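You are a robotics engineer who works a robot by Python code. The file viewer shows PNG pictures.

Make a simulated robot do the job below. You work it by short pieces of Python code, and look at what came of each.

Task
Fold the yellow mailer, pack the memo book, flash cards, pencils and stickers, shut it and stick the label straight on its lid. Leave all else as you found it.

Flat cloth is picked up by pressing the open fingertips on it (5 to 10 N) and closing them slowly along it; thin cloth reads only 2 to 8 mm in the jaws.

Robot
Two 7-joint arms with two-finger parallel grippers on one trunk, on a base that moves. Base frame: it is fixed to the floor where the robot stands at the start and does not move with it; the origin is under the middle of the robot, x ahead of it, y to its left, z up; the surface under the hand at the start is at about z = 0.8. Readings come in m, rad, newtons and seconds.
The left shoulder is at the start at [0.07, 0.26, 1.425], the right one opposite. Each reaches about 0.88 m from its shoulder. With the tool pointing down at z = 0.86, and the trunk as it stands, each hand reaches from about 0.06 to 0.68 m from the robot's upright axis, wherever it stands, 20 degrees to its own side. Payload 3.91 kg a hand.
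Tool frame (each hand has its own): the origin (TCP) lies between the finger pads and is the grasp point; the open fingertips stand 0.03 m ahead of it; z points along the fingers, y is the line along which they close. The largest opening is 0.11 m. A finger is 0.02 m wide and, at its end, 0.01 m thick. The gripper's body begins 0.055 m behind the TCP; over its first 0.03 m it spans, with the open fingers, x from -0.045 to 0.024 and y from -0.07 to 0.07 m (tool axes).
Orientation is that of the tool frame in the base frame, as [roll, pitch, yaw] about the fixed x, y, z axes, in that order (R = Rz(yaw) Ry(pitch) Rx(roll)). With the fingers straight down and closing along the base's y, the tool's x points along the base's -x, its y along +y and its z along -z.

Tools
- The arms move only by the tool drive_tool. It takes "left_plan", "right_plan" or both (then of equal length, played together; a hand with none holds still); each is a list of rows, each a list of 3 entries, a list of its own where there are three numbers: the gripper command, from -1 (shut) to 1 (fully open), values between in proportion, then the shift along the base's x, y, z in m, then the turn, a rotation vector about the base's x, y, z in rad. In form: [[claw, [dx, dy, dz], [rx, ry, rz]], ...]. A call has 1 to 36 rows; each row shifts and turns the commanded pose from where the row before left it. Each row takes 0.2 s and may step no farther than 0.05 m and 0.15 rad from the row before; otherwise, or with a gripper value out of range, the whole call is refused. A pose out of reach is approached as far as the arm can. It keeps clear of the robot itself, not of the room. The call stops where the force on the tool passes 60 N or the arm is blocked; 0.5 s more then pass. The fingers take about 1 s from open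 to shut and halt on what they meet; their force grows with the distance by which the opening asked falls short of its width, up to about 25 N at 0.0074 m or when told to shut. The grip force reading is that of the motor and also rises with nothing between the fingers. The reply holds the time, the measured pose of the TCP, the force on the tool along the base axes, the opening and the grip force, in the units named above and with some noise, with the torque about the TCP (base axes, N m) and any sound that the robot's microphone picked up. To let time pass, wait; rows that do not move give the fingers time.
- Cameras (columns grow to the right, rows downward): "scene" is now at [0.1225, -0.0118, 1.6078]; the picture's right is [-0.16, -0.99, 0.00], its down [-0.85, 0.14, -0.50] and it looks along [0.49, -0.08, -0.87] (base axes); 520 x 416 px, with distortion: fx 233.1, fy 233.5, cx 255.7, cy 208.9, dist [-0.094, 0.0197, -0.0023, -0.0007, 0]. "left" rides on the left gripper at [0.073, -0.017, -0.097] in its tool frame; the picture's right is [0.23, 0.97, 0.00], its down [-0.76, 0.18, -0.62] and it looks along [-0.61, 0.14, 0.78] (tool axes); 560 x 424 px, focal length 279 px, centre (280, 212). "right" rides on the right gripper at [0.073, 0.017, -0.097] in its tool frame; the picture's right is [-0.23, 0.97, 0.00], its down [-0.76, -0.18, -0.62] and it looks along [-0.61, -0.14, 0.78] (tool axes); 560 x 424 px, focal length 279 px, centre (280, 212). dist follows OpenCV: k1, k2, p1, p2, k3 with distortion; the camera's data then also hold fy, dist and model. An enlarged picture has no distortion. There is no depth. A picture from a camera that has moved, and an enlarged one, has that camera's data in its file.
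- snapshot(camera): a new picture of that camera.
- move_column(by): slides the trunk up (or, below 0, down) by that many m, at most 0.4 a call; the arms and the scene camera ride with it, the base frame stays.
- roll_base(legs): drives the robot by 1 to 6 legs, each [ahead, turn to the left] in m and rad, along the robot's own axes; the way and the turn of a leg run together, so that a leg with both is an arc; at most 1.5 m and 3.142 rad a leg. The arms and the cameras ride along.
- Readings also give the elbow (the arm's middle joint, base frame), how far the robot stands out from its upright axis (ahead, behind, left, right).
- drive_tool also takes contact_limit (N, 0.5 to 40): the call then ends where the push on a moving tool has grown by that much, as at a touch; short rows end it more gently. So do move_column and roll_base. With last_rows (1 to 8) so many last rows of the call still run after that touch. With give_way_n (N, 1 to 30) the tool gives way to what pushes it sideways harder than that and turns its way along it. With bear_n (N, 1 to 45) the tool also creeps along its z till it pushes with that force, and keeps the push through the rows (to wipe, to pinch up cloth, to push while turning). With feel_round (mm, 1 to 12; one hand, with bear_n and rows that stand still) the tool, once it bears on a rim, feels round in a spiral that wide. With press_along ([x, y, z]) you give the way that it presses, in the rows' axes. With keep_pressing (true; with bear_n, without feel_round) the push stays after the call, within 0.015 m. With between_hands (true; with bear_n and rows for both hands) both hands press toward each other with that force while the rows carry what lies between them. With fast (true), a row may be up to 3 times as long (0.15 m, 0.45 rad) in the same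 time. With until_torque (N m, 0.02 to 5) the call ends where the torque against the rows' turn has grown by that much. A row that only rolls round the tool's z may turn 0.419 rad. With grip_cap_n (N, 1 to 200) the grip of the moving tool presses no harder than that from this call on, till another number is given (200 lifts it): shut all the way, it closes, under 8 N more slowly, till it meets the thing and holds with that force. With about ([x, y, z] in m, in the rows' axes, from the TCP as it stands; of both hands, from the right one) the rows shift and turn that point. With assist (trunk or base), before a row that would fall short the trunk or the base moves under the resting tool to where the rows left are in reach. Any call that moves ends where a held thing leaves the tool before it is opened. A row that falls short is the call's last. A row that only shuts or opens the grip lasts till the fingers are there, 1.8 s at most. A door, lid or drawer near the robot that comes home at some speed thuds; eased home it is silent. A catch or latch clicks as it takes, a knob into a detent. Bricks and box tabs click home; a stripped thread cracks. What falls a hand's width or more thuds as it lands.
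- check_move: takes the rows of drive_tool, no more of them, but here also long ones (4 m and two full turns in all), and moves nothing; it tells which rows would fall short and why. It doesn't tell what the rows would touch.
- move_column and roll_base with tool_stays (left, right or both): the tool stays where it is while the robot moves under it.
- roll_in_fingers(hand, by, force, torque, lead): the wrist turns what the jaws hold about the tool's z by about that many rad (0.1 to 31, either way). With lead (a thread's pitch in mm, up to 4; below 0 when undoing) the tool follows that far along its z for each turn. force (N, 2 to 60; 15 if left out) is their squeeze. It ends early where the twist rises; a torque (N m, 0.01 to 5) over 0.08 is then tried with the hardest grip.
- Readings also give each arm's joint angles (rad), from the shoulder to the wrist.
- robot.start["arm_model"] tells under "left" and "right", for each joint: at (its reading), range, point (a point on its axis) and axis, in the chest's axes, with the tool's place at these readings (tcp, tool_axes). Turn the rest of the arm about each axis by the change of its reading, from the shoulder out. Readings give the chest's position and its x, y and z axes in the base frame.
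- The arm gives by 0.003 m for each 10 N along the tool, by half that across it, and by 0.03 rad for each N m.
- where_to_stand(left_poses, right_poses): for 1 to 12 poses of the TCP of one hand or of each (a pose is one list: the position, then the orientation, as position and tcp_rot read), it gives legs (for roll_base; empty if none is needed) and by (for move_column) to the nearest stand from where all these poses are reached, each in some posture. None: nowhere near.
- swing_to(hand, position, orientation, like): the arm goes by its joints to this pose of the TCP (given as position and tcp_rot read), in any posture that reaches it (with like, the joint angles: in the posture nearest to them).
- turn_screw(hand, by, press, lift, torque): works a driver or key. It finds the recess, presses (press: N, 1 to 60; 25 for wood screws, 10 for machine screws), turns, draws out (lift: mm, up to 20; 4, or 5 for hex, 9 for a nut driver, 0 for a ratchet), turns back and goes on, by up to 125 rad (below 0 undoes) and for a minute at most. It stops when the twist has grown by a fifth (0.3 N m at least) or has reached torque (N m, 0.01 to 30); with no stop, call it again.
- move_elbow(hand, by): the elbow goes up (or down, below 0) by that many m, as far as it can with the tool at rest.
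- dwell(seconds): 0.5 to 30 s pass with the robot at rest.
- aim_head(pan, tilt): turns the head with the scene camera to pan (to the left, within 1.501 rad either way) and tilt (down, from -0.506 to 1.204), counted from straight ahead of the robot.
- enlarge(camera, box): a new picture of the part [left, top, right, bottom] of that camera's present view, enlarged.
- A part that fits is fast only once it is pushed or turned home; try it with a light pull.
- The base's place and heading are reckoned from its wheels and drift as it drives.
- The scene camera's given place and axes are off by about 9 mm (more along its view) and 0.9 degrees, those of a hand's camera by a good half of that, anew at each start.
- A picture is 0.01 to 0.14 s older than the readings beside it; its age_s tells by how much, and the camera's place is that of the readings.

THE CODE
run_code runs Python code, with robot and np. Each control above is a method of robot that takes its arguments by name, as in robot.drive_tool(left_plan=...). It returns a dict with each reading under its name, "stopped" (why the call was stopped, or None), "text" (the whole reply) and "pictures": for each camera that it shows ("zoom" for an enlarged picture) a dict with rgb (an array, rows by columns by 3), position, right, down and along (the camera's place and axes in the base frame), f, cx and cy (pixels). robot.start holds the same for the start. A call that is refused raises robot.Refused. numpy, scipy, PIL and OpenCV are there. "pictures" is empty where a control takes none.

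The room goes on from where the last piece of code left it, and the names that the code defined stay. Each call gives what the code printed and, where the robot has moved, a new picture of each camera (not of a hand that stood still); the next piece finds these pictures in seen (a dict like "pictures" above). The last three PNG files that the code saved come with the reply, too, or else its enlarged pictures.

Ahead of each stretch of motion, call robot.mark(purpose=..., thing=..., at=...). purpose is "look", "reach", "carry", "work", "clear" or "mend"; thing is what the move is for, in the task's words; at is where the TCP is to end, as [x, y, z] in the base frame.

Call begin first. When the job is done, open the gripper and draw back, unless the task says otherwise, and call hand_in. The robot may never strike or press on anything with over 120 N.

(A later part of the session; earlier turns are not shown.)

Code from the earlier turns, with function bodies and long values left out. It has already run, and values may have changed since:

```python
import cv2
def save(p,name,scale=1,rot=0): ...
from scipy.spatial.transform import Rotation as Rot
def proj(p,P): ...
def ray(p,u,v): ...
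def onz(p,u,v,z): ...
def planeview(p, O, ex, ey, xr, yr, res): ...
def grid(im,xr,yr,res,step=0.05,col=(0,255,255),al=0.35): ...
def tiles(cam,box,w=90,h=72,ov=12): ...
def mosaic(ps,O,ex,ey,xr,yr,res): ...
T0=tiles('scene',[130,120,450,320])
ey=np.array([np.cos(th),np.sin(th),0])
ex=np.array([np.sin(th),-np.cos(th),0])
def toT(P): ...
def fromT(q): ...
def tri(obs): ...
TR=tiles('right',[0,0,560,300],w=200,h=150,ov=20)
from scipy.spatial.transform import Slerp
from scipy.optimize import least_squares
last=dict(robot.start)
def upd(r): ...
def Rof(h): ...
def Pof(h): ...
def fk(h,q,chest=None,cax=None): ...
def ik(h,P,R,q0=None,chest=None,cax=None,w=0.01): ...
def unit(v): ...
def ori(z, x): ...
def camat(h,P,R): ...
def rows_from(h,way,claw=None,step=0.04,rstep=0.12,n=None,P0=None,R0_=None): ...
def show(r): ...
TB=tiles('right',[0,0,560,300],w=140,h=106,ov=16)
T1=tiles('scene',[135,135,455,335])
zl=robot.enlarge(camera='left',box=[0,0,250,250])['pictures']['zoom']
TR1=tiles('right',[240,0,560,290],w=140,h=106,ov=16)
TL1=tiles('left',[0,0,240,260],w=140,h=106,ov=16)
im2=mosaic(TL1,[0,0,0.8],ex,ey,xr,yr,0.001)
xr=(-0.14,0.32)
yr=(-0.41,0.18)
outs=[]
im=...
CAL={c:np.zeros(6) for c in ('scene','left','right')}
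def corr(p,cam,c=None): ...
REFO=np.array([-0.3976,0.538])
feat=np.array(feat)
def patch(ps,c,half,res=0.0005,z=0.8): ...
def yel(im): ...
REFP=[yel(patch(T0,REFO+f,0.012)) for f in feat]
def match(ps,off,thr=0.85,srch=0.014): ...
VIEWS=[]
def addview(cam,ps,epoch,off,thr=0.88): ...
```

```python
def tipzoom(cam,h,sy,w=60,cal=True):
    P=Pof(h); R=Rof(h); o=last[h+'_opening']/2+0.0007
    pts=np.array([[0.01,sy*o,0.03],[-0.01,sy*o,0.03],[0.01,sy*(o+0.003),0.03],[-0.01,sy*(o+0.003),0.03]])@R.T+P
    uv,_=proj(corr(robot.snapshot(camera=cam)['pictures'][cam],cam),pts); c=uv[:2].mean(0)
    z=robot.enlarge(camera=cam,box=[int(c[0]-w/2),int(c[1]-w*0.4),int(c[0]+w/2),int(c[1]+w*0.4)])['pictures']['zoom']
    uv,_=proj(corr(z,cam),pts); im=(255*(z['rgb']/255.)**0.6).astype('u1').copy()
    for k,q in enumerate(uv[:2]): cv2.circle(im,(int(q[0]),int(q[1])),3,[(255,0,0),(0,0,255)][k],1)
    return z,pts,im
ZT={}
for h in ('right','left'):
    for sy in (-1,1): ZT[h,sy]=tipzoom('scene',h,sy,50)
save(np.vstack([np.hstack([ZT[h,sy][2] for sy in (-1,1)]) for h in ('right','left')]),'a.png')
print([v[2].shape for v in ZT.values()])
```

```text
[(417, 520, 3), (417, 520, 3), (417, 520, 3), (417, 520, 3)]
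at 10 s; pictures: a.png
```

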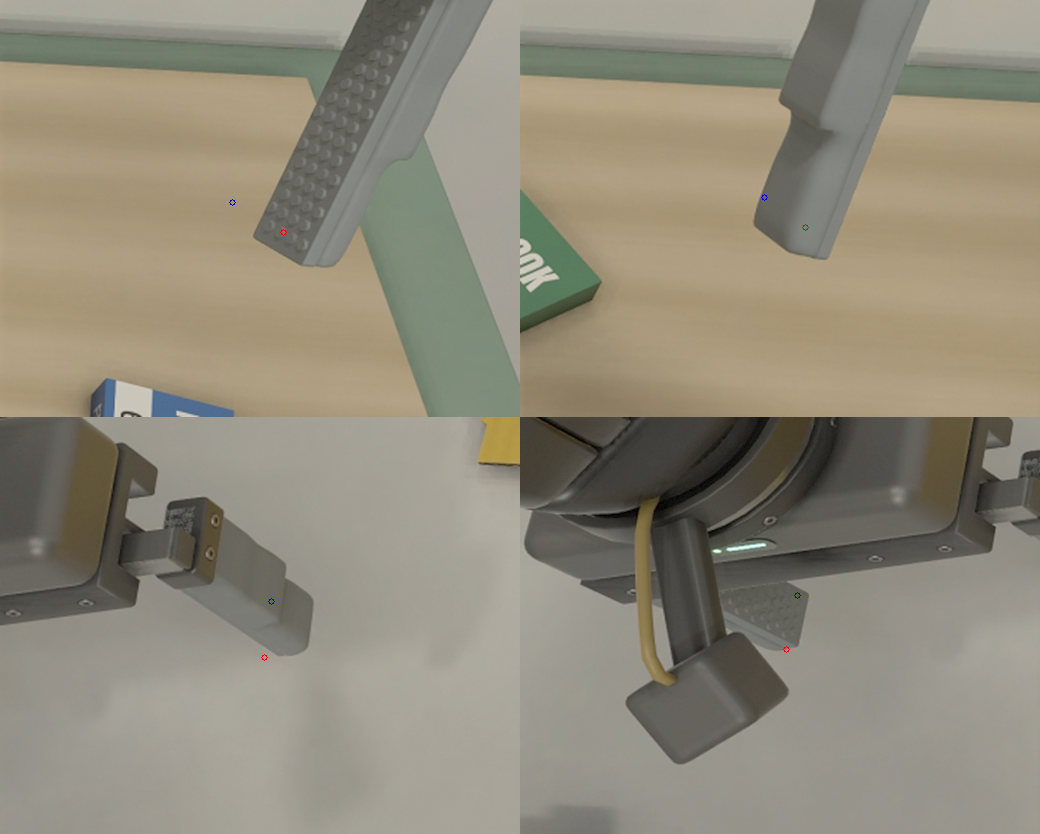

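```python
FOBS=[] # (cam, picture, pixel, P, R, half opening, sx, sy, sigma)
for h,sy,a,b in [('right',-1,(210,118),(299,281)),('right',1,(195,96),(202,306)),('left',-1,(288,95),(289,309)),('left',1,(357,115),(261,290))]:
    z,P,R,o=globals()['ZF_%s_%d'%(h,sy>0)]
    FOBS+=[(h,z,a,P,R,o,1,sy,0.0003),(h,z,b,P,R,o,-1,sy,0.0003)]
for h,sy,sx,px in [('right',-1,1,(304,266)),('right',-1,-1,(252,236)),('right',1,1,(308,260)),('left',1,1,(278,229)),('left',1,-1,(289,175))]:
    FOBS.append(('scene',ZT[h,sy][0],px,Pof(h),Rof(h),last[h+'_opening']/2,sx,sy,0.001))
ZOBS=[(0.802,0.005)]
cams=['scene','left','right']
def solve(nep,verbose=True):
    nf=len(feat)
    def unpack(x):
        return {c:x[6*i:6*i+6] for i,c in enumerate(cams)},x[18:21],x[21],x[22:22+3*nep].reshape(-1,3),x[22+3*nep:].reshape(-1,2)
    def f(x):
        C,g,z0,E,F=unpack(x); r=[]
        for c in cams:
            s=1 if c=='scene' else 0.6
            r+=list(C[c]/(s*np.array([0.005,0.005,0.008,0.009,0.009,0.009])))
        r+=[(g[0]-0.0098)/0.0005,(g[1]-0.0007)/0.0005,(g[2]-0.03)/0.0005]
        r+=[(z0-a)/b for a,b in ZOBS]
        r+=list(((F-feat)/0.004).ravel())
        for cam,p,px,P,R,o,sx,sy,sg in FOBS:
            X=P+R@np.array([sx*g[0],sy*(o+g[1]),g[2]]); q=corr(p,cam,C[cam]); uv,d=proj(q,X)
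            r+=list((uv-px)*d/p['f']/sg)
        for cam,p,e,m in VIEWS:
            q=corr(p,cam,C[cam]); ca,sa=np.cos(E[e,2]),np.sin(E[e,2])
            idx=[i for i,_,_ in m]; c=np.array([c for _,c,_ in m])
            X=fromT(np.c_[F[idx]@np.array([[ca,sa],[-sa,ca]])+E[e,:2],np.full(len(idx),z0)])
            uv0,d=proj(p,fromT(np.c_[c,np.full(len(idx),0.8)])); uv,_=proj(q,X)
            r+=list(((uv-uv0)*d[:,None]/p['f']/0.0008).ravel())
        return np.array(r)
    x0=np.r_[np.concatenate([CAL[c] for c in cams]),0.0098,0.0007,0.03,0.802,np.array(EP0[:nep]).ravel(),feat.ravel()]
    s=least_squares(f,x0,loss='soft_l1',x_scale=0.001)
    C,g,z0,E,F=unpack(s.x)
    for c in cams: CAL[c]=C[c].copy()
    if verbose:
        for c in cams: print(c,C[c][:3]*1000,np.degrees(C[c][3:]))
        print('pad',g*1000,'z0',z0,'E',np.round(E,4).tolist(),'rms',np.sqrt(np.mean(s.fun**2)),'max',np.abs(s.fun).max())
    return z0,E,F
EP0=[[REFO[0],REFO[1],0],[REFO[0],REFO[1]-0.007,0]]
z0,E,F=solve(2)
print(np.round(F*1000,1).tolist())
```

```text
scene [-4.408 -2.105 -1.74 ] [ 0.231 -0.058 -0.669]
left [-1.531  0.602  0.462] [-0.195 -0.025  0.119]
right [ 5.585  1.871 -8.303] [-0.066 -0.242  0.279]
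pad [ 9.912  0.699 29.874] z0 0.811613685736404 E [[-0.4011, 0.534, 0.0122], [-0.4021, 0.5298, 0.018]] rms 0.47362524796068556 max 4.175483304823393
[[-116.9, 57.4], [-116.9, 26.7], [-116.8, -27.0], [-116.9, -57.7], [-195.2, 81.4], [-194.5, -81.5], [-293.4, 73.5], [-292.9, -73.6], [-195.3, 143.1], [-194.7, -142.9], [-114.4, -162.7], [-122.9, 81.4], [-122.5, -81.4], [-207.0, 78.4], [-206.7, -78.4], [116.8, 57.8], [116.7, 26.7], [116.7, -26.9], [116.7, -57.8], [194.8, 81.6], [194.9, -81.7], [293.9, 73.6], [293.5, -74.0], [195.1, 143.2], [194.9, -143.6], [114.9, -163.0], [122.7, 81.9], [122.5, -81.5], [206.6, 78.6], [206.9, -78.7], [-0.2, 155.4]]
at 10 s; pictures: none, as the robot has not moved
```

```python
def pray(p,cam,q,z=0.8):
    uv,_=proj(p,fromT([q[0],q[1],z])); return (corr(p,cam),uv[0],uv[1])
X,e=tri([pray(T1[0],'scene',(0.043,0.511)),pray(TR1[0],'right',(-0.134,0.312))]); print('board top',toT(X),e)
X,e=tri([pray(T1[0],'scene',(-0.059,0.534)),pray(TR1[0],'right',(-0.065,0.535))]); print('board foot',toT(X),e)
print(toT(last['chest position']),last['trunk travel left (down, up)'])
RL=ori([0,0,-1],[-1,0,0]); RR=ori([0,0,-1],[1,0,0])
for dz in (0,-0.08,-0.15):
    ch=np.array(last['chest position'])+[0,0,dz]
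    for h,q,R in [('left',(-0.48,0.51,0.835),RL),('right',(-0.34,0.555,0.832),RR),('right',(-0.34,0.65,0.832),RR),('right',(-0.16,0.45,0.832),ori([0,0,-1],[0,1,0]))]:
        j,e=ik(h,fromT(q),R,chest=ch); pts,_=fk(h,j,ch)
        print(dz,h,q,j,round(e,3),'elbow',toT(pts[3]))
```

```text
board top [-0.067  0.386  1.073] [0.00021339890108366114, 0.0002133989010836961]
board foot [-0.067  0.536  0.814] [0.0003946504323527949, 0.000394650432352873]
[-0.265 -0.004  1.428] [-0.938, 0.002]
0 left (-0.48, 0.51, 0.835) [ 1.204 -0.04  -2.419  0.86  -0.693  0.18   0.973] 0.001 elbow [-0.56   0.363  1.271]
0 right (-0.34, 0.555, 0.832) [ 0.86  -0.253 -0.674  0.177 -0.6   -0.915 -0.261] 0.006 elbow [-0.185  0.376  1.211]
0 right (-0.34, 0.65, 0.832) [ 0.873 -0.273 -0.239  0.182 -0.023 -1.023 -1.011] 0.151 elbow [-0.182  0.384  1.219]
0 right (-0.16, 0.45, 0.832) [ 1.288  0.169 -2.536  1.474 -0.544 -0.196 -0.05 ] 0.0 elbow [-0.039  0.467  1.299]
-0.08 left (-0.48, 0.51, 0.835) [ 1.348  0.092 -2.196  1.161 -0.894  0.032  0.974] 0.0 elbow [-0.608  0.377  1.247]
-0.08 right (-0.34, 0.555, 0.832) [ 1.37  -0.247 -2.536  0.875 -0.692  0.358  1.571] 0.001 elbow [-0.192  0.436  1.251]
-0.08 right (-0.34, 0.65, 0.832) [ 1.219 -0.305 -2.536  0.31  -0.802  0.591  1.234] 0.102 elbow [-0.208  0.408  1.202]
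-0.08 right (-0.16, 0.45, 0.832) [ 1.483  0.203 -2.529  1.73  -0.608 -0.217  0.066] 0.0 elbow [-0.03   0.486  1.29 ]
-0.15 left (-0.48, 0.51, 0.835) [ 1.452  0.168 -2.065  1.341 -1.045 -0.002  1.024] 0.0 elbow [-0.636  0.379  1.219]
-0.15 right (-0.34, 0.555, 0.832) [ 1.532 -0.173 -2.392  1.1   -0.8    0.3    1.59 ] 0.0 elbow [-0.171  0.458  1.241]
-0.15 right (-0.34, 0.65, 0.832) [ 1.346 -0.318 -2.536  0.365 -0.891  0.679  1.23 ] 0.038 elbow [-0.215  0.421  1.175]
-0.15 right (-0.16, 0.45, 0.832) [ 1.578  0.31  -2.35   1.898 -0.819 -0.221  0.105] 0.0 elbow [0.006 0.489 1.259]
at 10 s; pictures: none, as the robot has not moved
```

```python
TA=tiles('scene',[40,270,160,345])
TL2=tiles('left',[400,0,560,140],w=140,h=106,ov=16)
xr=(-0.95,-0.55); yr=(0.15,0.5)
a=mosaic([corr(p,'scene') for p in TA+T1],[0,0,0.8],ex,ey,xr,yr,0.0006)
b=mosaic([corr(p,'left') for p in TL2+TL1],[0,0,0.8],ex,ey,xr,yr,0.0006)
save(np.hstack([grid(a,xr,yr,0.0006,0.05,al=0.2),grid(b,xr,yr,0.0006,0.05,al=0.2)]),'a.png')
print(toT(corr(TA[0],'scene')['position']),toT(corr(TL1[0],'left')['position']))
```

```text
[-0.28   0.118  1.614] [-0.726  0.279  1.022]
at 10 s; pictures: a.png
```

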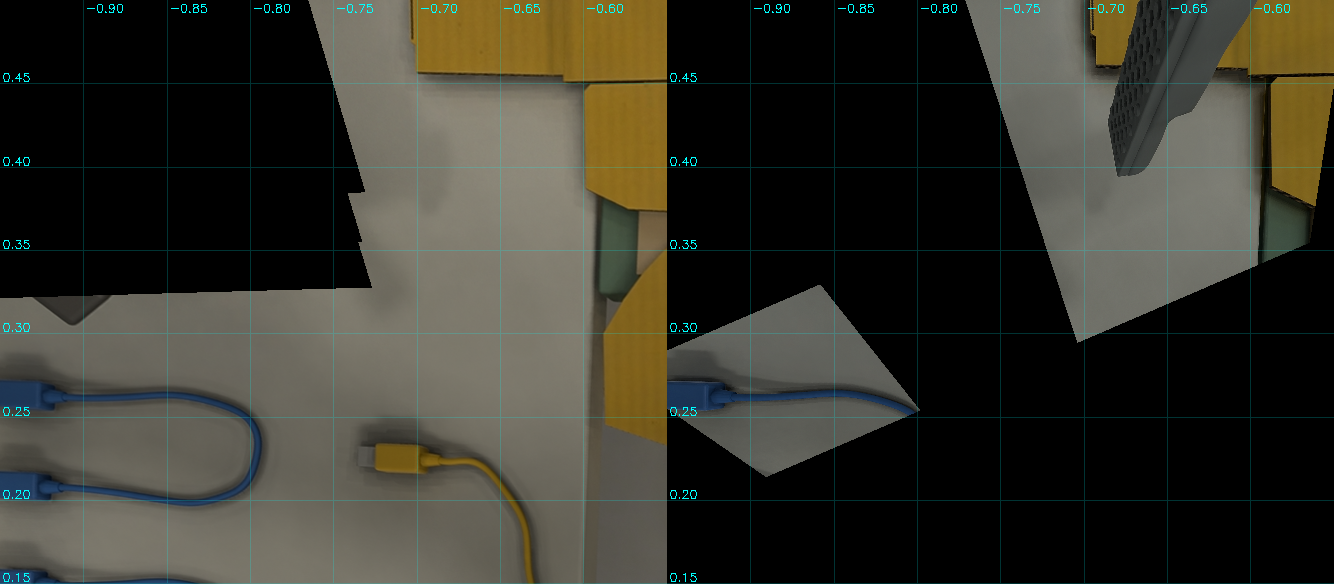

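```python
def claw(o): return float(np.clip(2*o/0.11-1,-1,1))
CL={'left':1.0,'right':1.0}
def resample(h,way,n=None,step=0.04,rstep=0.125,ease=True):
    """smooth path through waypoints (P,R,claw); returns n rows"""
    Ps=[Pof(h)]+[np.asarray(w[0],float) for w in way]; Rs=[Rof(h)]+[w[1] for w in way]
    cs=[CL[h]]
    for w in way: cs.append(w[2] if len(w)>2 and w[2] is not None else cs[-1])
    L=[0]
    for i in range(len(way)):
        L.append(L[-1]+max(np.linalg.norm(Ps[i+1]-Ps[i])/step,Rot.from_matrix(Rs[i+1]@Rs[i].T).magnitude()/rstep,1e-3))
    L=np.array(L)
    need=int(np.ceil(L[-1]+(1 if ease and L[-1]>2 else 0)))
    if n is None: return need
    w=np.ones(n)
    if ease and n>3: w[0]=w[-1]=0.55
    s=np.r_[0,np.cumsum(w)]/w.sum()*L[-1]; s[-1]=L[-1]
    sl=Slerp(L,Rot.from_matrix(np.array(Rs))); Rr=sl(np.clip(s,0,L[-1]))
    Pp=np.stack([np.interp(s,L,np.array(Ps)[:,k]) for k in range(3)],1); cc=np.interp(s,L,cs)
    return [[float(cc[i+1]),(Pp[i+1]-Pp[i]).tolist(),(Rr[i+1]*Rr[i].inv()).as_rotvec().tolist()] for i in range(n)]
def plans(left=None,right=None,step=0.04,rstep=0.125,n=None,tail=0,ease=True):
    W={h:w for h,w in (('left',left),('right',right)) if w is not None}
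    n=n or max(resample(h,w,None,step,rstep,ease) for h,w in W.items())
    out={}
    for h,w in W.items():
        r=resample(h,w,n,step,rstep,ease); out[h+'_plan']=r+[[r[-1][0],[0,0,0],[0,0,0]]]*tail
    return out
def drive(pl,check=False,**kw):
    if check:
        t=robot.check_move(**pl)['text']
        if not t.startswith('every row is in reach'):
            print('CHECK:',t); raise RuntimeError('not in reach')
    r=robot.drive_tool(**pl,**kw)
    for h in ('left','right'):
        if h+'_plan' in pl: CL[h]=pl[h+'_plan'][-1][0]
    return show(r)
BX=dict(c=np.array([-0.402,0.530]),a=0.018,z=0.809)
def bT(q):
    q=np.asarray(q,float); ca,sa=np.cos(BX['a']),np.sin(BX['a'])
    return np.stack([BX['c'][0]+ca*q[...,0]-sa*q[...,1],BX['c'][1]+sa*q[...,0]+ca*q[...,1],BX['z']+q[...,2]],-1)
def bP(q): return fromT(bT(q))
def bV(q): return bP(q)-bP([0,0,0])
def toB(P):
    t=toT(P); ca,sa=np.cos(BX['a']),np.sin(BX['a']); d0=t[...,0]-BX['c'][0]; d1=t[...,1]-BX['c'][1]
    return np.stack([ca*d0+sa*d1,-sa*d0+ca*d1,t[...,2]-BX['z']],-1)
def bR(z,x): return ori(toT(bV(z)),toT(bV(x)))
RL=bR([0,0,-1],[-1,0,0]); RR=bR([0,0,-1],[1,0,0])
PL=bP([-0.08,-0.025,0.19]); PR=bP([0.08,0.02,0.24])
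pl=plans(left=[(PL,RL,claw(0.07))],right=[(PR,RR,1)])
robot.mark(purpose='reach',thing='yellow mailer',at=bP([-0.08,-0.025,0.033]).tolist())
r=drive(pl,check=True)
r=show(robot.move_column(by=-0.12))
```

```text
stopped: None clock 13.4
left T [-0.482  0.504  0.999] F_T [ 0.811 -0.287  0.   ] open 0.0701 gf 0.0 q [1.431, 0.209, -1.958, 1.379, -1.136, -0.058, 1.023]
right T [-0.322  0.552  1.049] F_T [0.238 0.533 0.2  ] open 0.1097 gf 0.0 q [1.646, -0.056, -2.227, 1.297, -0.949, 0.239, 1.566]
  > left joints allow a turn about the tool's z of: [4.363, -2.094]
  > right joints allow a turn about the tool's z of: [1.745, -4.712]
stopped: None clock 15.4
left T [-0.484  0.505  0.878] F_T [ 0.5   -0.016 -0.4  ] open 0.0701 gf 0.0 q [1.443, 0.211, -1.969, 1.389, -1.131, -0.047, 1.031]
right T [-0.322  0.552  0.929] F_T [-0.582 -0.041 -0.7  ] open 0.1097 gf 0.0 q [1.651, -0.051, -2.215, 1.304, -0.958, 0.237, 1.557]
at 15 s; pictures: scene, right, left
```

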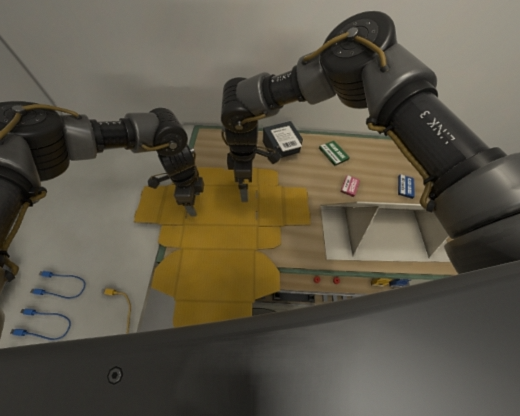

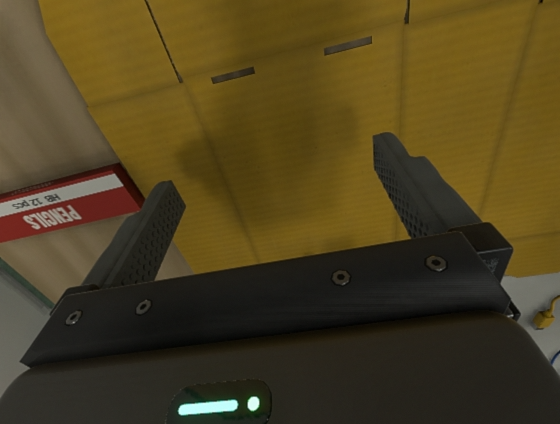

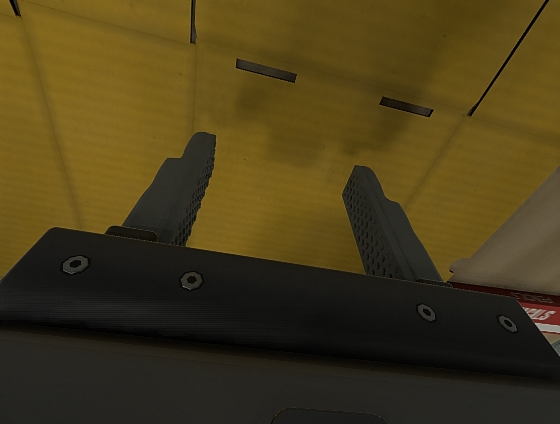

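```python
def addview(cam,ps,epoch,off,thr=0.88):
    m=match(ps,np.array(off),thr); VIEWS.append((cam,ps[0],epoch,m)); print(cam,epoch,len(m),[i for i,c,_ in m])
TRa=tiles('right',[0,0,560,280],w=280,h=212,ov=30); TLa=tiles('left',[0,0,560,280],w=280,h=212,ov=30)
Tsa=tiles('scene',[125,160,320,270])
# match on the true plane so that scale agrees
def match(ps,off,thr=0.85,srch=0.016,z=0.812):
    out=[]
    for i,f in enumerate(feat):
        c=REFO+f+off; im=patch(ps,c,0.012+srch,z=z)
        m=cv2.matchTemplate(yel(im),REFP[i],cv2.TM_CCOEFF_NORMED); _,mx,_,(a,b)=cv2.minMaxLoc(m)
        if mx>thr and 0<a<m.shape[1]-1 and 0<b<m.shape[0]-1 and im[b:b+49,a:a+49].sum(-1).min()>0:
            da=0.5*(m[b,a-1]-m[b,a+1])/(m[b,a-1]-2*m[b,a]+m[b,a+1]); db=0.5*(m[b-1,a]-m[b+1,a])/(m[b-1,a]-2*m[b,a]+m[b+1,a])
            d=np.array([(a+da)*0.0005-srch,srch-(b+db)*0.0005]); X=fromT([*(c+d),z]); o=ps[0]['position']
            X=o+(X-o)*(0.8-o[2])/(z-o[2]); out.append((i,toT(X)[:2],mx))
    return out
addview('right',TRa,1,[-0.004,-0.008],0.85); addview('left',TLa,1,[-0.004,-0.008],0.85); addview('scene',Tsa,1,[-0.004,-0.008])
z0,E,F=solve(2)
robot.mark(purpose='reach',thing='yellow mailer',at=bP([-0.08,-0.025,0.033]).tolist())
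P=Pof('left').copy(); P[2]=z0+0.03+0.008
r=drive(plans(left=[(P,RL)]))
r=drive({'left_plan':[[CL['left'],[0,0,-0.002],[0,0,0]]]*10},contact_limit=3)
print(r['left_ft_force'],r['left_ft_torque'],r['left_tcp_rot'])
```

```text
right 1 5 [15, 16, 17, 18, 26]
left 1 1 [1]
scene 1 24 [3, 5, 6, 7, 9, 10, 12, 13, 14, 15, 16, 17, 18, 19, 20, 21, 22, 23, 24, 25, 26, 27, 28, 29]
scene [-7.706 -1.462 -2.872] [ 0.249  0.135 -0.663]
left [-1.62   0.643  0.086] [-0.184 -0.005  0.153]
right [ 5.562  2.123 -8.875] [ 0.017 -0.245  0.285]
pad [ 9.936  0.901 29.964] z0 0.8120363100790139 E [[-0.4008, 0.5335, 0.0116], [-0.4022, 0.5291, 0.0175]] rms 0.4553538033960735 max 4.254227887566264
stopped: None clock 16.3
left T [-0.482  0.504  0.851] F_T [-0.352  0.852  0.   ] open 0.0701 gf 0.0 q [1.395, 0.194, -1.986, 1.33, -1.094, -0.065, 0.995]
right T [-0.322  0.552  0.929] F_T [-0.246 -0.172 -0.1  ] open 0.1097 gf 0.1 q [1.649, -0.051, -2.215, 1.302, -0.96, 0.237, 1.557]
  > left joints allow a turn about the tool's z of: [4.189, -2.094]
stopped: stopped in row 7 (left hand): the force on the tool changed by as much as was asked; the commanded pose now lies on the row's line, as far along as the tool got clock 18.1
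left T [-0.483  0.505  0.842] F_T [-1.073 -0.385 -0.2  ] open 0.0698 gf 0.0 q [1.375, 0.185, -1.991, 1.3, -1.082, -0.068, 0.979]
right T [-0.322  0.551  0.928] F_T [-0.328 -0.229  0.1  ] open 0.1097 gf 0.0 q [1.649, -0.051, -2.215, 1.302, -0.958, 0.237, 1.557]
  > left joints allow a turn about the tool's z of: [4.189, -2.269]
  > stopped in row 7 (left hand): the force on the tool changed by as much as was asked; the commanded pose now lies on the row's line, as far along as the tool got
[0.3, 1.1, -0.2] [0.03, 0.01, 0.01] [-3.141, 0.003, 0.98]
at 18 s; pictures: scene, left, 163_zoom.png, 164_zoom.png, 165_zoom.png
```

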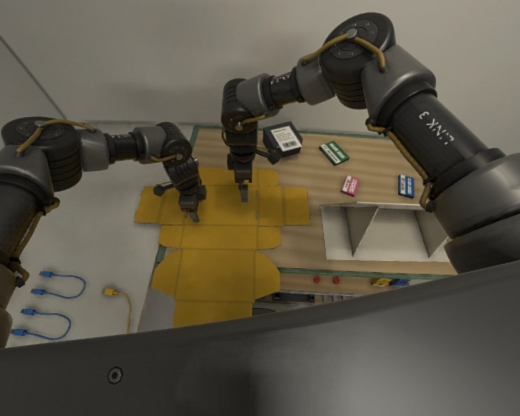

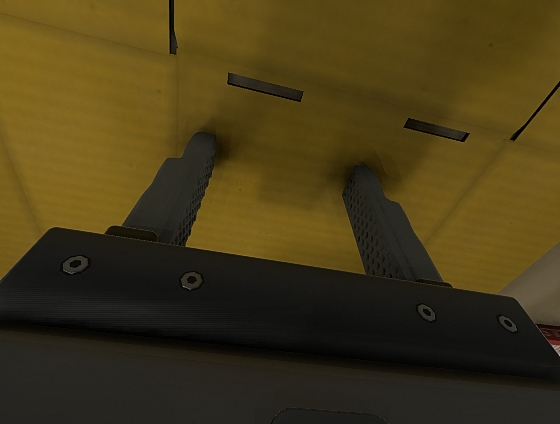

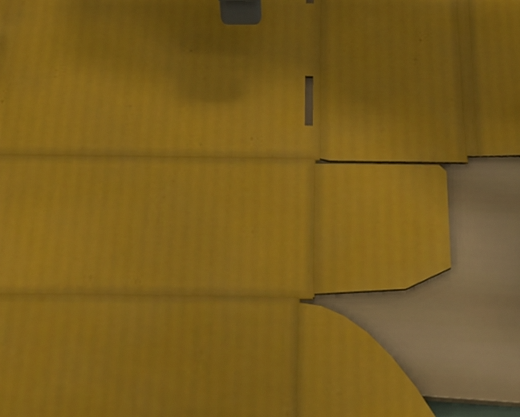

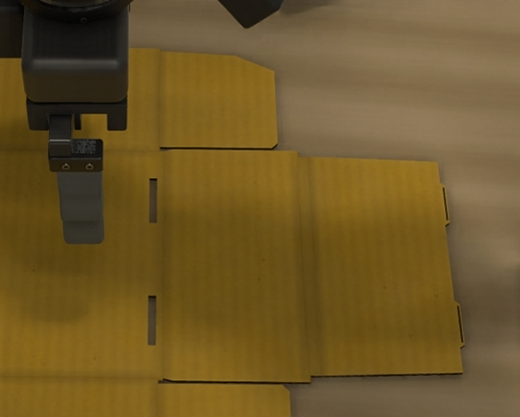

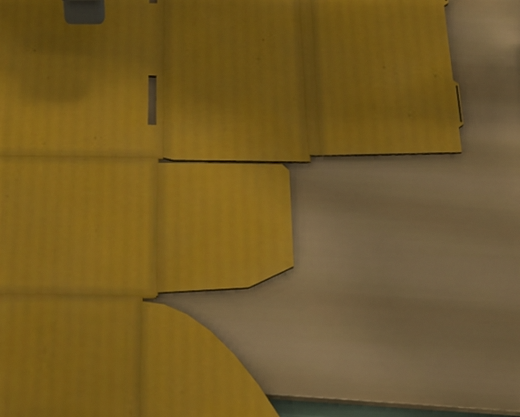

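```python
BX.update(c=np.array([-0.4022,0.5291]),a=0.0175,z=0.809)
d=bV([0,-0.08,0]); w=np.array([0,0,0,0.4,0.8,1,1,1,1,1,0.8,0.4,0]); w=w/w.sum()
robot.mark(purpose='carry',thing='yellow mailer',at=(Pof('left')+d).tolist())
r=drive({'left_plan':[[CL['left'],(d*k).tolist(),[0,0,0]] for k in w]},bear_n=8,keep_pressing=True)
print(r['left_ft_force'],r['left_ft_torque'],r['left_tcp_rot'])
```

```text
stopped: None clock 21.1
left T [-0.48   0.424  0.842] F_T [-1.475  2.63   7.8  ] open 0.0695 gf 0.2 q [1.346, 0.295, -1.965, 1.655, -1.127, -0.253, 1.183]
right T [-0.321  0.551  0.928] F_T [-0.188 -0.254 -0.3  ] open 0.1097 gf 0.0 q [1.649, -0.051, -2.215, 1.302, -0.958, 0.237, 1.557]
  > left_still pressing with: 8
  > left joints allow a turn about the tool's z of: [4.363, -1.92]
[3.0, -0.3, 7.8] [-0.02, 0.01, 0.04] [-3.141, 0.001, 0.978]
at 21 s; pictures: scene, left
```

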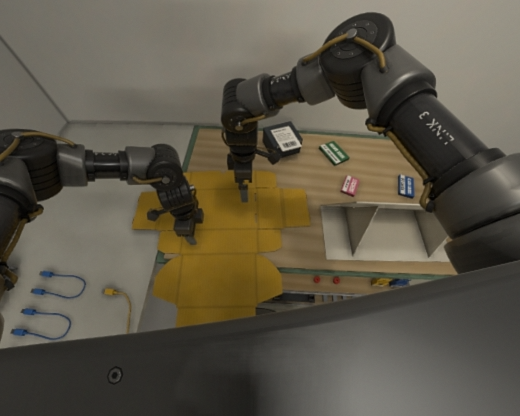

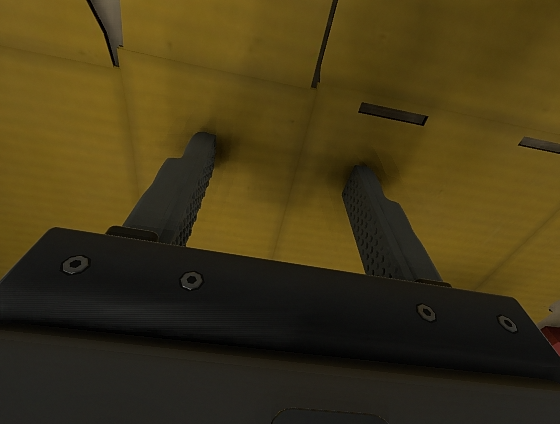

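```python
def top(ps,cam,xr=(-0.33,0.33),yr=(-0.42,0.25),res=0.0006,z=0.003,step=0.05):
    im=mosaic([corr(p,cam) for p in ps],bP([0,0,z]),bV([1,0,0]),bV([0,1,0]),xr,yr,res)
    return grid((255*(im/255.)**0.75).astype('u1'),xr,yr,res,step,al=0.2)
Ts=tiles('scene',[125,160,320,335])
save(top(Ts,'scene'),'a.png')
sr=robot.snapshot(camera='right')['pictures']['right']
save(top([sr],'right',(-0.2,0.25),(-0.25,0.25)),'b.png')
save(top([seen['left']],'left',(-0.2,0.25),(-0.25,0.25)),'c.png')
```

```text
at 21 s; pictures: a.png, b.png, c.png
```

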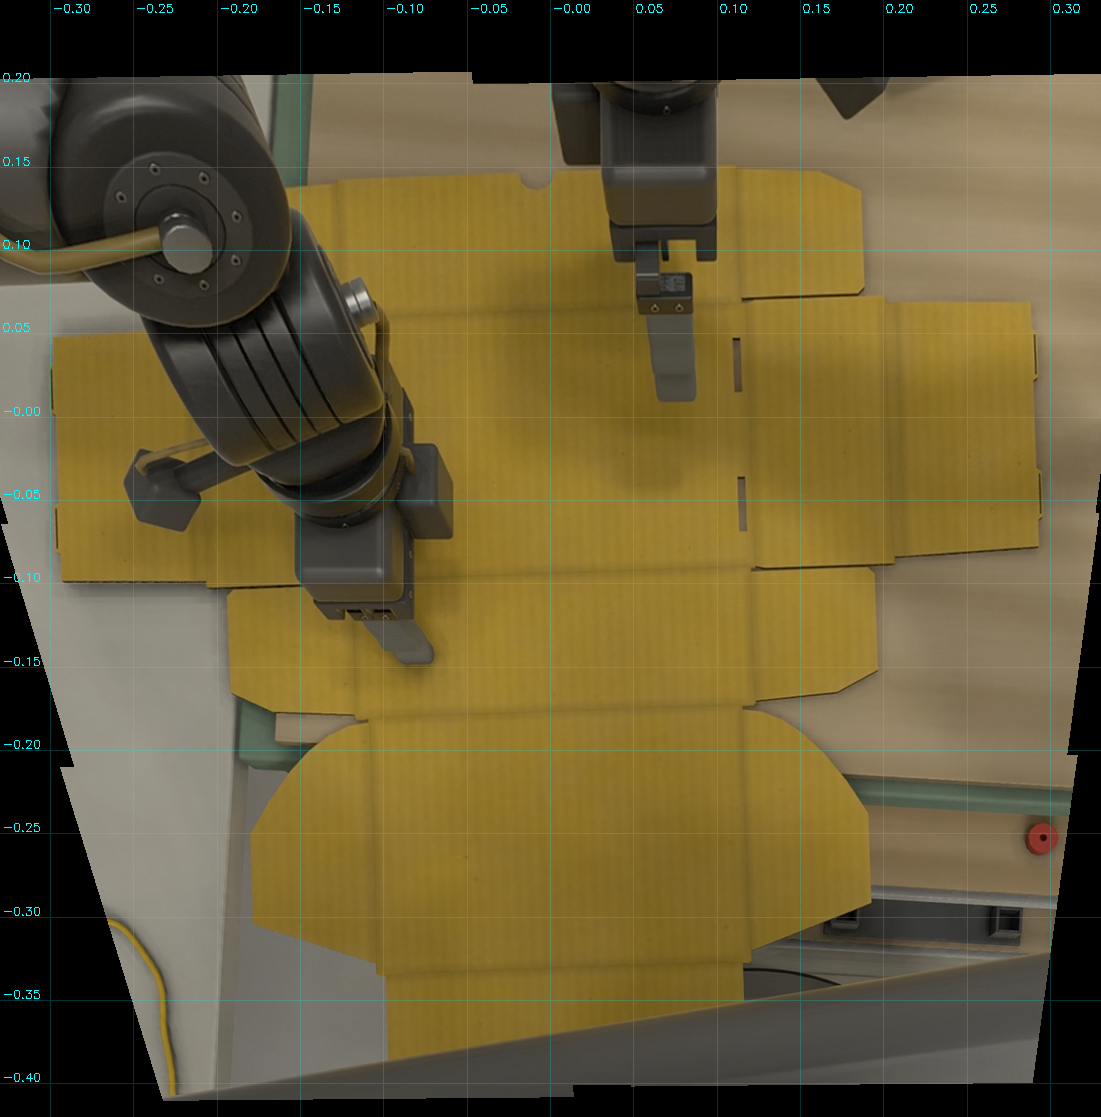

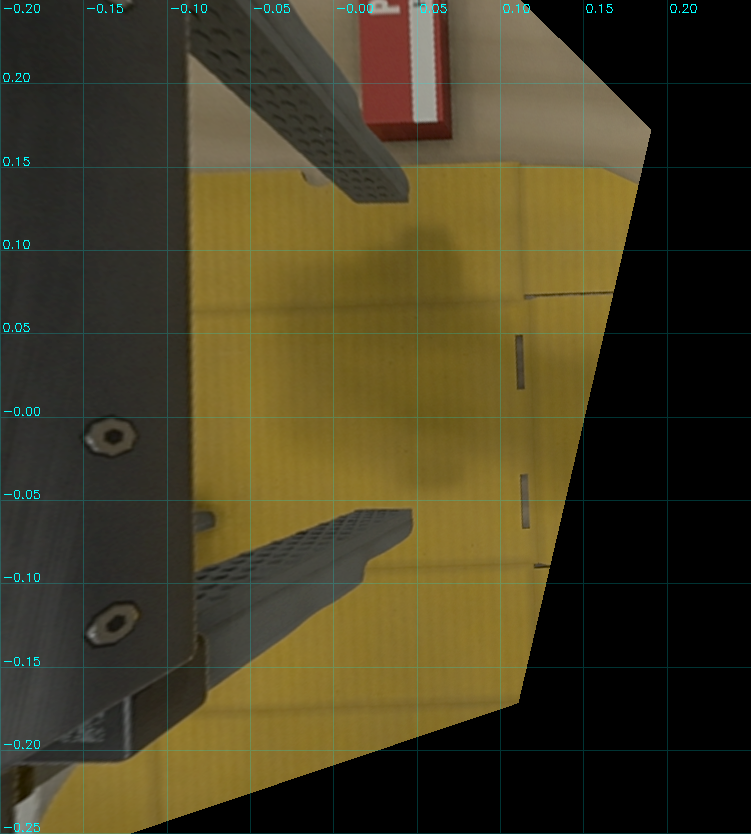

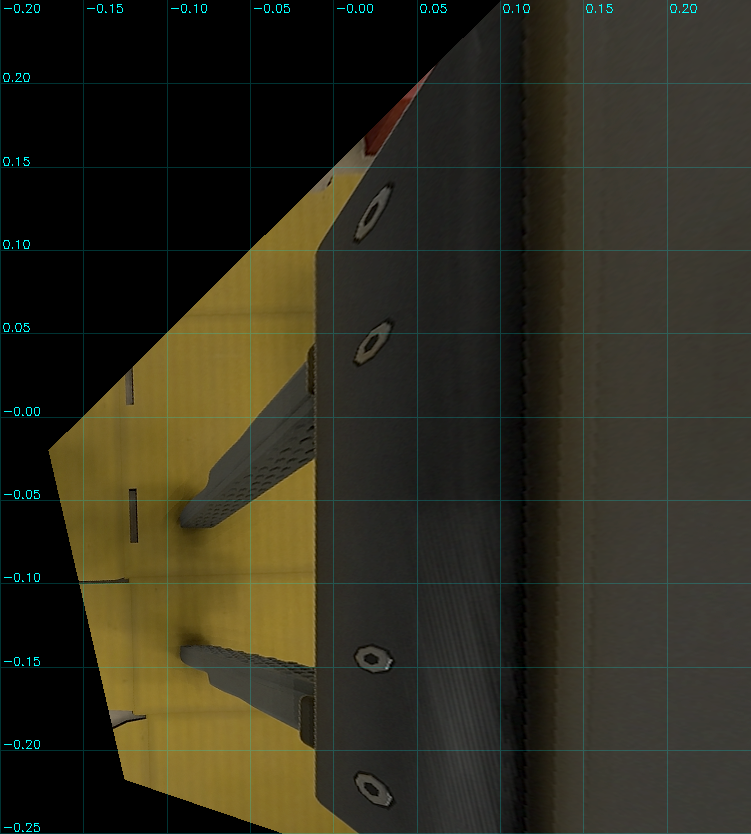

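```python
BX.update(c=bT([-0.0039,-0.0136,0])[:2],a=BX['a']+0.035)
print(BX,toB(Pof('left')),toB(Pof('right')))
def tcp_for(R,pt,local):
    return np.asarray(pt)-R@np.asarray(local,float)
tl=np.radians(20)
RL=bR([np.sin(tl),0,-np.cos(tl)],[-1,0,0])
PLh=tcp_for(RL,bP([-0.028,-0.02,0.003]),[0.01,0,0.03])
tr=np.radians(2.5)
RR=bR([0,-np.sin(tr),-np.cos(tr)],[1,0,0])
print('right y axis in B',toB(RR[:,1]+bP([0,0,0])))
PRe=tcp_for(RR,bP([0.098,0.1618+0.005,0.0005]),[0,-0.055,0.03])
print(toT(PRe))
print(robot.check_move(**plans(right=[(PRe+[0,0,0.02],RR),(PRe,RR)]))['text'])
for dz in (0,-0.05,-0.1):
    ch=np.array(last['chest position'])+[0,0,dz]
    j,e=ik('right',PRe,RR,chest=ch); pts,_=fk('right',j,ch); print(dz,j,round(e,3),toT(pts[3]))
```

```text
{'c': array([-0.406,  0.515]), 'a': 0.052500000000000005, 'z': 0.809} [-0.079 -0.087  0.033] [0.086 0.031 0.119]
right y axis in B [ 0.    -0.999  0.044]
[-0.314  0.634  0.842]
right hand would fall short: row 5 (row 5: joint 3 at its end (1 is at the shoulder); short by 0.01 m and 0.0 rad; another posture of the arm reaches the last pose; with assist the robot looks for a place from which the rows are in reach)
0 [ 1.318 -0.283 -2.536  0.379 -0.894  0.697  1.151] 0.014 [-0.202  0.423  1.192]
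-0.05 [ 1.513 -0.215 -2.536  0.708 -0.804  0.663  1.333] 0.001 [-0.182  0.45   1.21 ]
-0.1 [ 1.628 -0.172 -2.449  0.838 -0.876  0.637  1.328] 0.0 [-0.17   0.459  1.203]
at 21 s; pictures: scene
```

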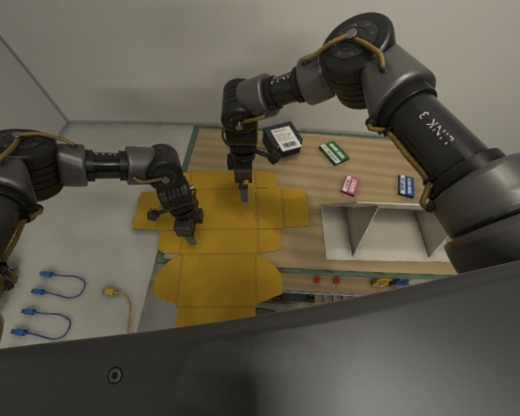

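```python
up=np.array([0,0,1.])
robot.mark(purpose='reach',thing='front wall of the yellow mailer',at=PRe.tolist())
r=drive(plans(left=[(Pof('left')+0.02*up,Rof('left')),(PLh+0.088*up,RL,claw(0.07))],right=[(PRe+0.095*up,RR)]),check=True)
r=show(robot.move_column(by=-0.08))
print(toB(Pof('left')),toB(Pof('right')))
z=robot.enlarge(camera='right',box=[60,100,260,250])['pictures']['zoom']; save(z,'a.png',1.5)
save(top([r['pictures']['right'] if 'right' in r['pictures'] else robot.snapshot(camera='right')['pictures']['right']],'right',(-0.05,0.2),(-0.05,0.22),0.0003,step=0.01),'b.png')
```

```text
stopped: None clock 22.7
left T [-0.432  0.494  0.931] F_T [-0.533  0.238  0.3  ] open 0.0697 gf 0.1 q [1.419, 0.367, -1.765, 1.576, -1.019, 0.024, 1.063]
right T [-0.314  0.634  0.937] F_T [-0.352 -0.369 -1.1  ] open 0.1097 gf 0.0 q [1.576, -0.168, -2.321, 0.745, -1.03, 0.571, 1.183]
  > left joints allow a turn about the tool's z of: [4.363, -2.094]
  > right joints allow a turn about the tool's z of: [2.269, -4.363]
stopped: None clock 24.2
left T [-0.432  0.495  0.851] F_T [ 0.565 -0.459  0.4  ] open 0.0697 gf 0.1 q [1.421, 0.365, -1.775, 1.573, -1.009, 0.026, 1.063]
right T [-0.314  0.633  0.858] F_T [ 0.098 -0.664 -0.8  ] open 0.1097 gf 0.0 q [1.56, -0.169, -2.293, 0.717, -1.059, 0.552, 1.15]
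[-0.027 -0.019  0.042] [0.098 0.113 0.049]
at 24 s; pictures: scene, right, left, a.png, b.png
```

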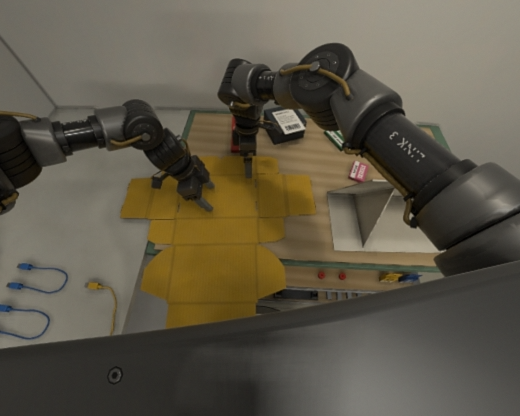

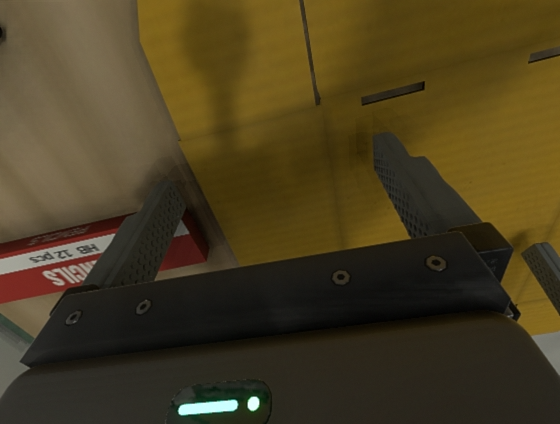

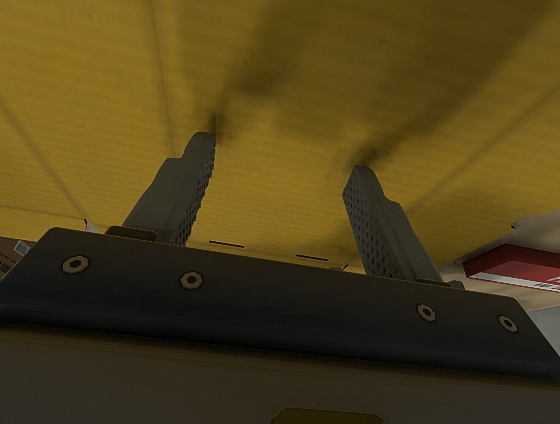

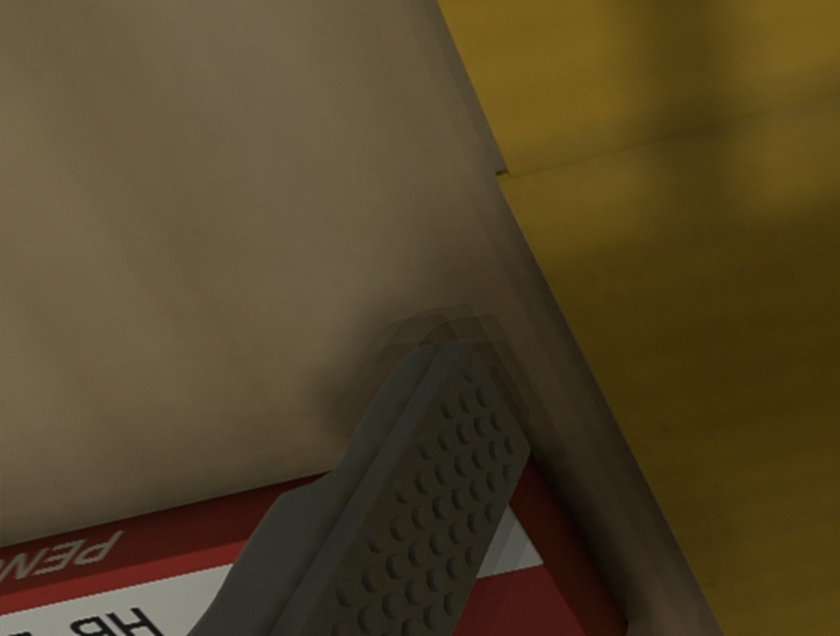

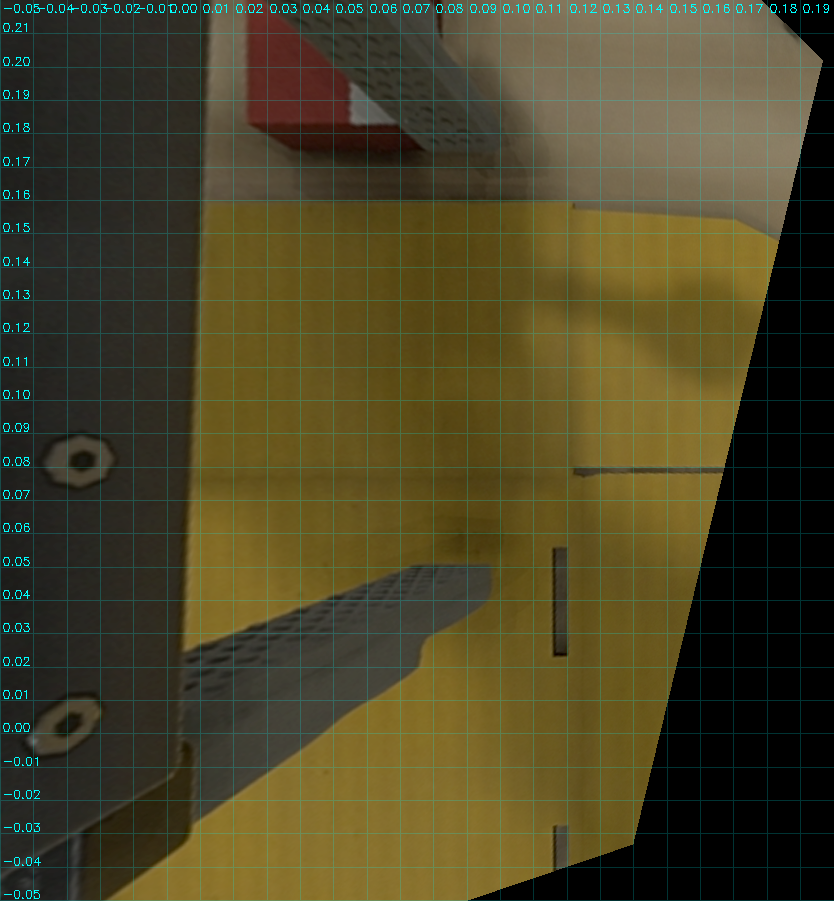

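```python
BX['c']=bT([0.001,-0.002,0])[:2]
def still(h,n,c=None): return [[CL[h] if c is None else c,[0,0,0],[0,0,0]] for _ in range(n)]
PRe=tcp_for(RR,bP([0.098,0.1613+0.003,0.0035]),[0,-0.055,0.03])
robot.mark(purpose='work',thing='front wall of the yellow mailer',at=PRe.tolist())
r=drive(plans(left=[(PLh+0.0005*up,RL)],right=[(PRe,RR)],n=2))
r=drive({'left_plan':still('left',5)},bear_n=28,press_along=[0,0,-1],keep_pressing=True)
r=drive({'right_plan':[[1,[0,0,-0.001],[0,0,0]]]*8},contact_limit=2.5)
print(toB(Pof('left')),np.round(toB(Pof('right')),4).tolist(), toB(Pof('right')+Rof('right')@[0,-0.055,0.03]))
```

```text
stopped: None clock 25.1
left T [-0.434  0.495  0.843] F_T [-0.295 -0.451  1.1  ] open 0.0697 gf 0.0 q [1.408, 0.365, -1.78, 1.56, -0.998, 0.021, 1.047]
right T [-0.313  0.632  0.844] F_T [-0.287 -0.811 -0.3  ] open 0.1097 gf 0.1 q [1.522, -0.166, -2.25, 0.686, -1.091, 0.504, 1.108]
  > left joints allow a turn about the tool's z of: [4.363, -2.094]
  > right joints allow a turn about the tool's z of: [2.269, -4.363]
stopped: None clock 26.2
left T [-0.434  0.495  0.843] F_T [-2.965 -3.785 29.6  ] open 0.0697 gf 0.0 q [1.401, 0.365, -1.778, 1.546, -0.995, 0.03, 1.033]
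right T [-0.312  0.63   0.845] F_T [-0.967 -0.189 -0.3  ] open 0.1097 gf 0.0 q [1.518, -0.168, -2.251, 0.684, -1.089, 0.504, 1.108]
  > left_mean force: [-1.21, 3.03, 20.37]
  > left_still pressing with: 28
  > right_mean force: [0.07, 0.1, 0.03]
  > left joints allow a turn about the tool's z of: [4.363, -2.094]
stopped: stopped in row 6 (right hand): the force on the tool changed by as much as was asked; the commanded pose now lies on the row's line, as far along as the tool got clock 27.8
left T [-0.434  0.495  0.843] F_T [-2.367 -3.244 28.5  ] open 0.0697 gf 0.1 q [1.401, 0.365, -1.778, 1.546, -0.995, 0.03, 1.035]
right T [-0.312  0.628  0.841] F_T [-0.008 -0.86  -0.1  ] open 0.11 gf 0.0 q [1.513, -0.164, -2.248, 0.684, -1.084, 0.497, 1.108]
  > left_still pressing with: 28
  > right joints allow a turn about the tool's z of: [2.269, -4.363]
  > stopped in row 6 (right hand): the force on the tool changed by as much as was asked; the commanded pose now lies on the row's line, as far along as the tool got
[-0.03  -0.017  0.034] [0.0983, 0.1094, 0.032] [ 0.098  0.163 -0.   ]
at 28 s; pictures: scene, right, left
```

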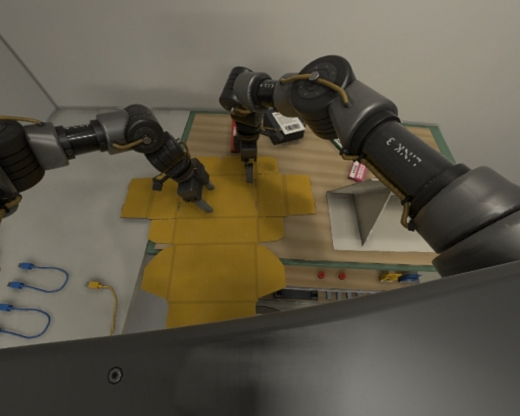

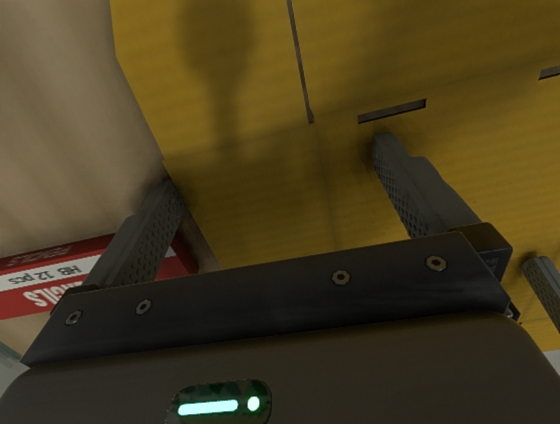

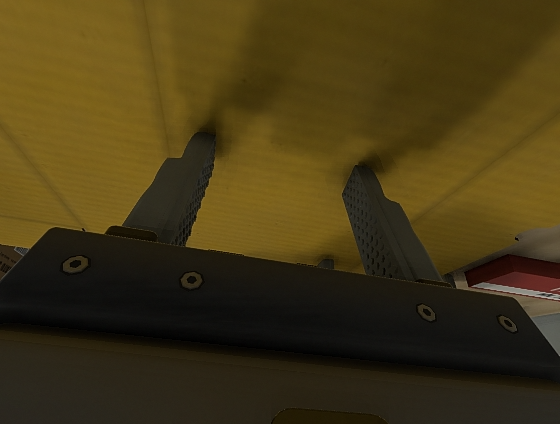

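```python
def arcrows(h,R,angs,eh,ev=up):
    a=np.radians(angs); P=R*(np.cos(a)[:,None]*eh+np.sin(a)[:,None]*ev)
    return [[CL[h],d.tolist(),[0,0,0]] for d in np.diff(P,axis=0)]
ev_=bV([0,1,0])
rows=still('right',4)+arcrows('right',0.082,[0,1,3,6,9,12,15],ev_)+still('right',2)
r=drive({'right_plan':rows},bear_n=7,press_along=(-ev_).tolist(),keep_pressing=True)
print(toB(Pof('right')+Rof('right')@[0,-0.055,0.03]))
```

```text
stopped: None clock 30.6
left T [-0.434  0.495  0.843] F_T [-2.449 -3.302 27.9  ] open 0.0697 gf 0.1 q [1.401, 0.365, -1.778, 1.546, -0.995, 0.03, 1.033]
right T [-0.312  0.62   0.863] F_T [ 0.369 -0.352  0.6  ] open 0.11 gf 0.1 q [1.566, -0.115, -2.173, 0.813, -1.124, 0.435, 1.145]
  > left_mean force: [-1.52, 4.17, 28.01]
  > left_still pressing with: 28
  > right_mean force: [-0.05, 0.13, -0.16]
  > right_still pressing with: 7
  > right joints allow a turn about the tool's z of: [2.269, -4.363]
[0.098 0.156 0.021]
at 31 s; pictures: scene, right
```

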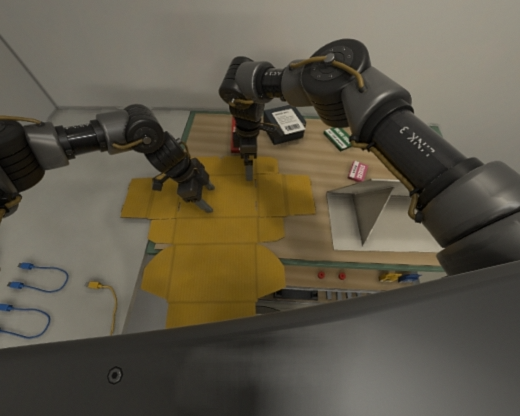

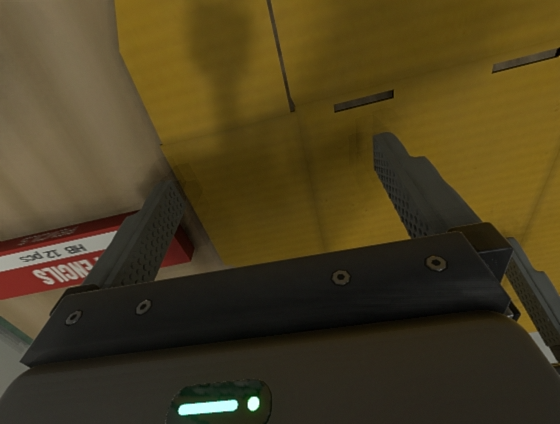

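```python
z=robot.enlarge(camera='right',box=[90,100,270,236])['pictures']['zoom']; save((255*(z['rgb']/255.)**0.6).astype('u1'),'a.png',1.5)
save(top([robot.snapshot(camera='right')['pictures']['right']],'right',(-0.05,0.2),(-0.05,0.22),0.0003,step=0.01),'b.png')
print(r['text'])
```

```text
clock: 30.6
left_position: [0.6545, 0.0716, 0.8429]
left_tcp_rot: [3.141, 0.352, 1.013]
left_ft_force: [-1.3, 3.9, 27.9]
left_mean force: [-1.52, 4.17, 28.01]
left_still pressing with: 28
left_ft_torque: [0.23, 0.2, -0.03]
left_opening: 0.0697
left_gripper_force: 0.1
left_joint angles: [1.401, 0.365, -1.778, 1.546, -0.995, 0.03, 1.033]
left_elbow: [0.6886, 0.3745, 1.1603]
right_position: [0.6873, -0.1001, 0.8627]
right_tcp_rot: [3.101, 0.0, -2.13]
right_ft_force: [-0.5, -0.1, 0.6]
right_mean force: [-0.05, 0.13, -0.16]
right_still pressing with: 7
right_ft_torque: [0.0, 0.01, 0.03]
right_opening: 0.11
right_gripper_force: 0.1
right_joint angles: [1.566, -0.115, -2.173, 0.813, -1.124, 0.435, 1.145]
right_elbow: [0.4717, -0.1402, 1.206]
right joints allow a turn about the tool's z of: [2.269, -4.363]
trunk travel left (down, up): [-0.737, 0.203]
robot x, y, heading: [0.1505, 0.2195, -0.434]
stands out: [0.697, 0.284, 0.439, 0.323]
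chest position: [0.1449, 0.2208, 1.2269]
chest axes: [[0.9083, -0.4184, 0.0028], [0.4184, 0.9083, 0.0001], [-0.0026, 0.0011, 1.0]]
head pan, tilt: [-0.162, 1.045]
at 31 s; pictures: a.png, b.png
```

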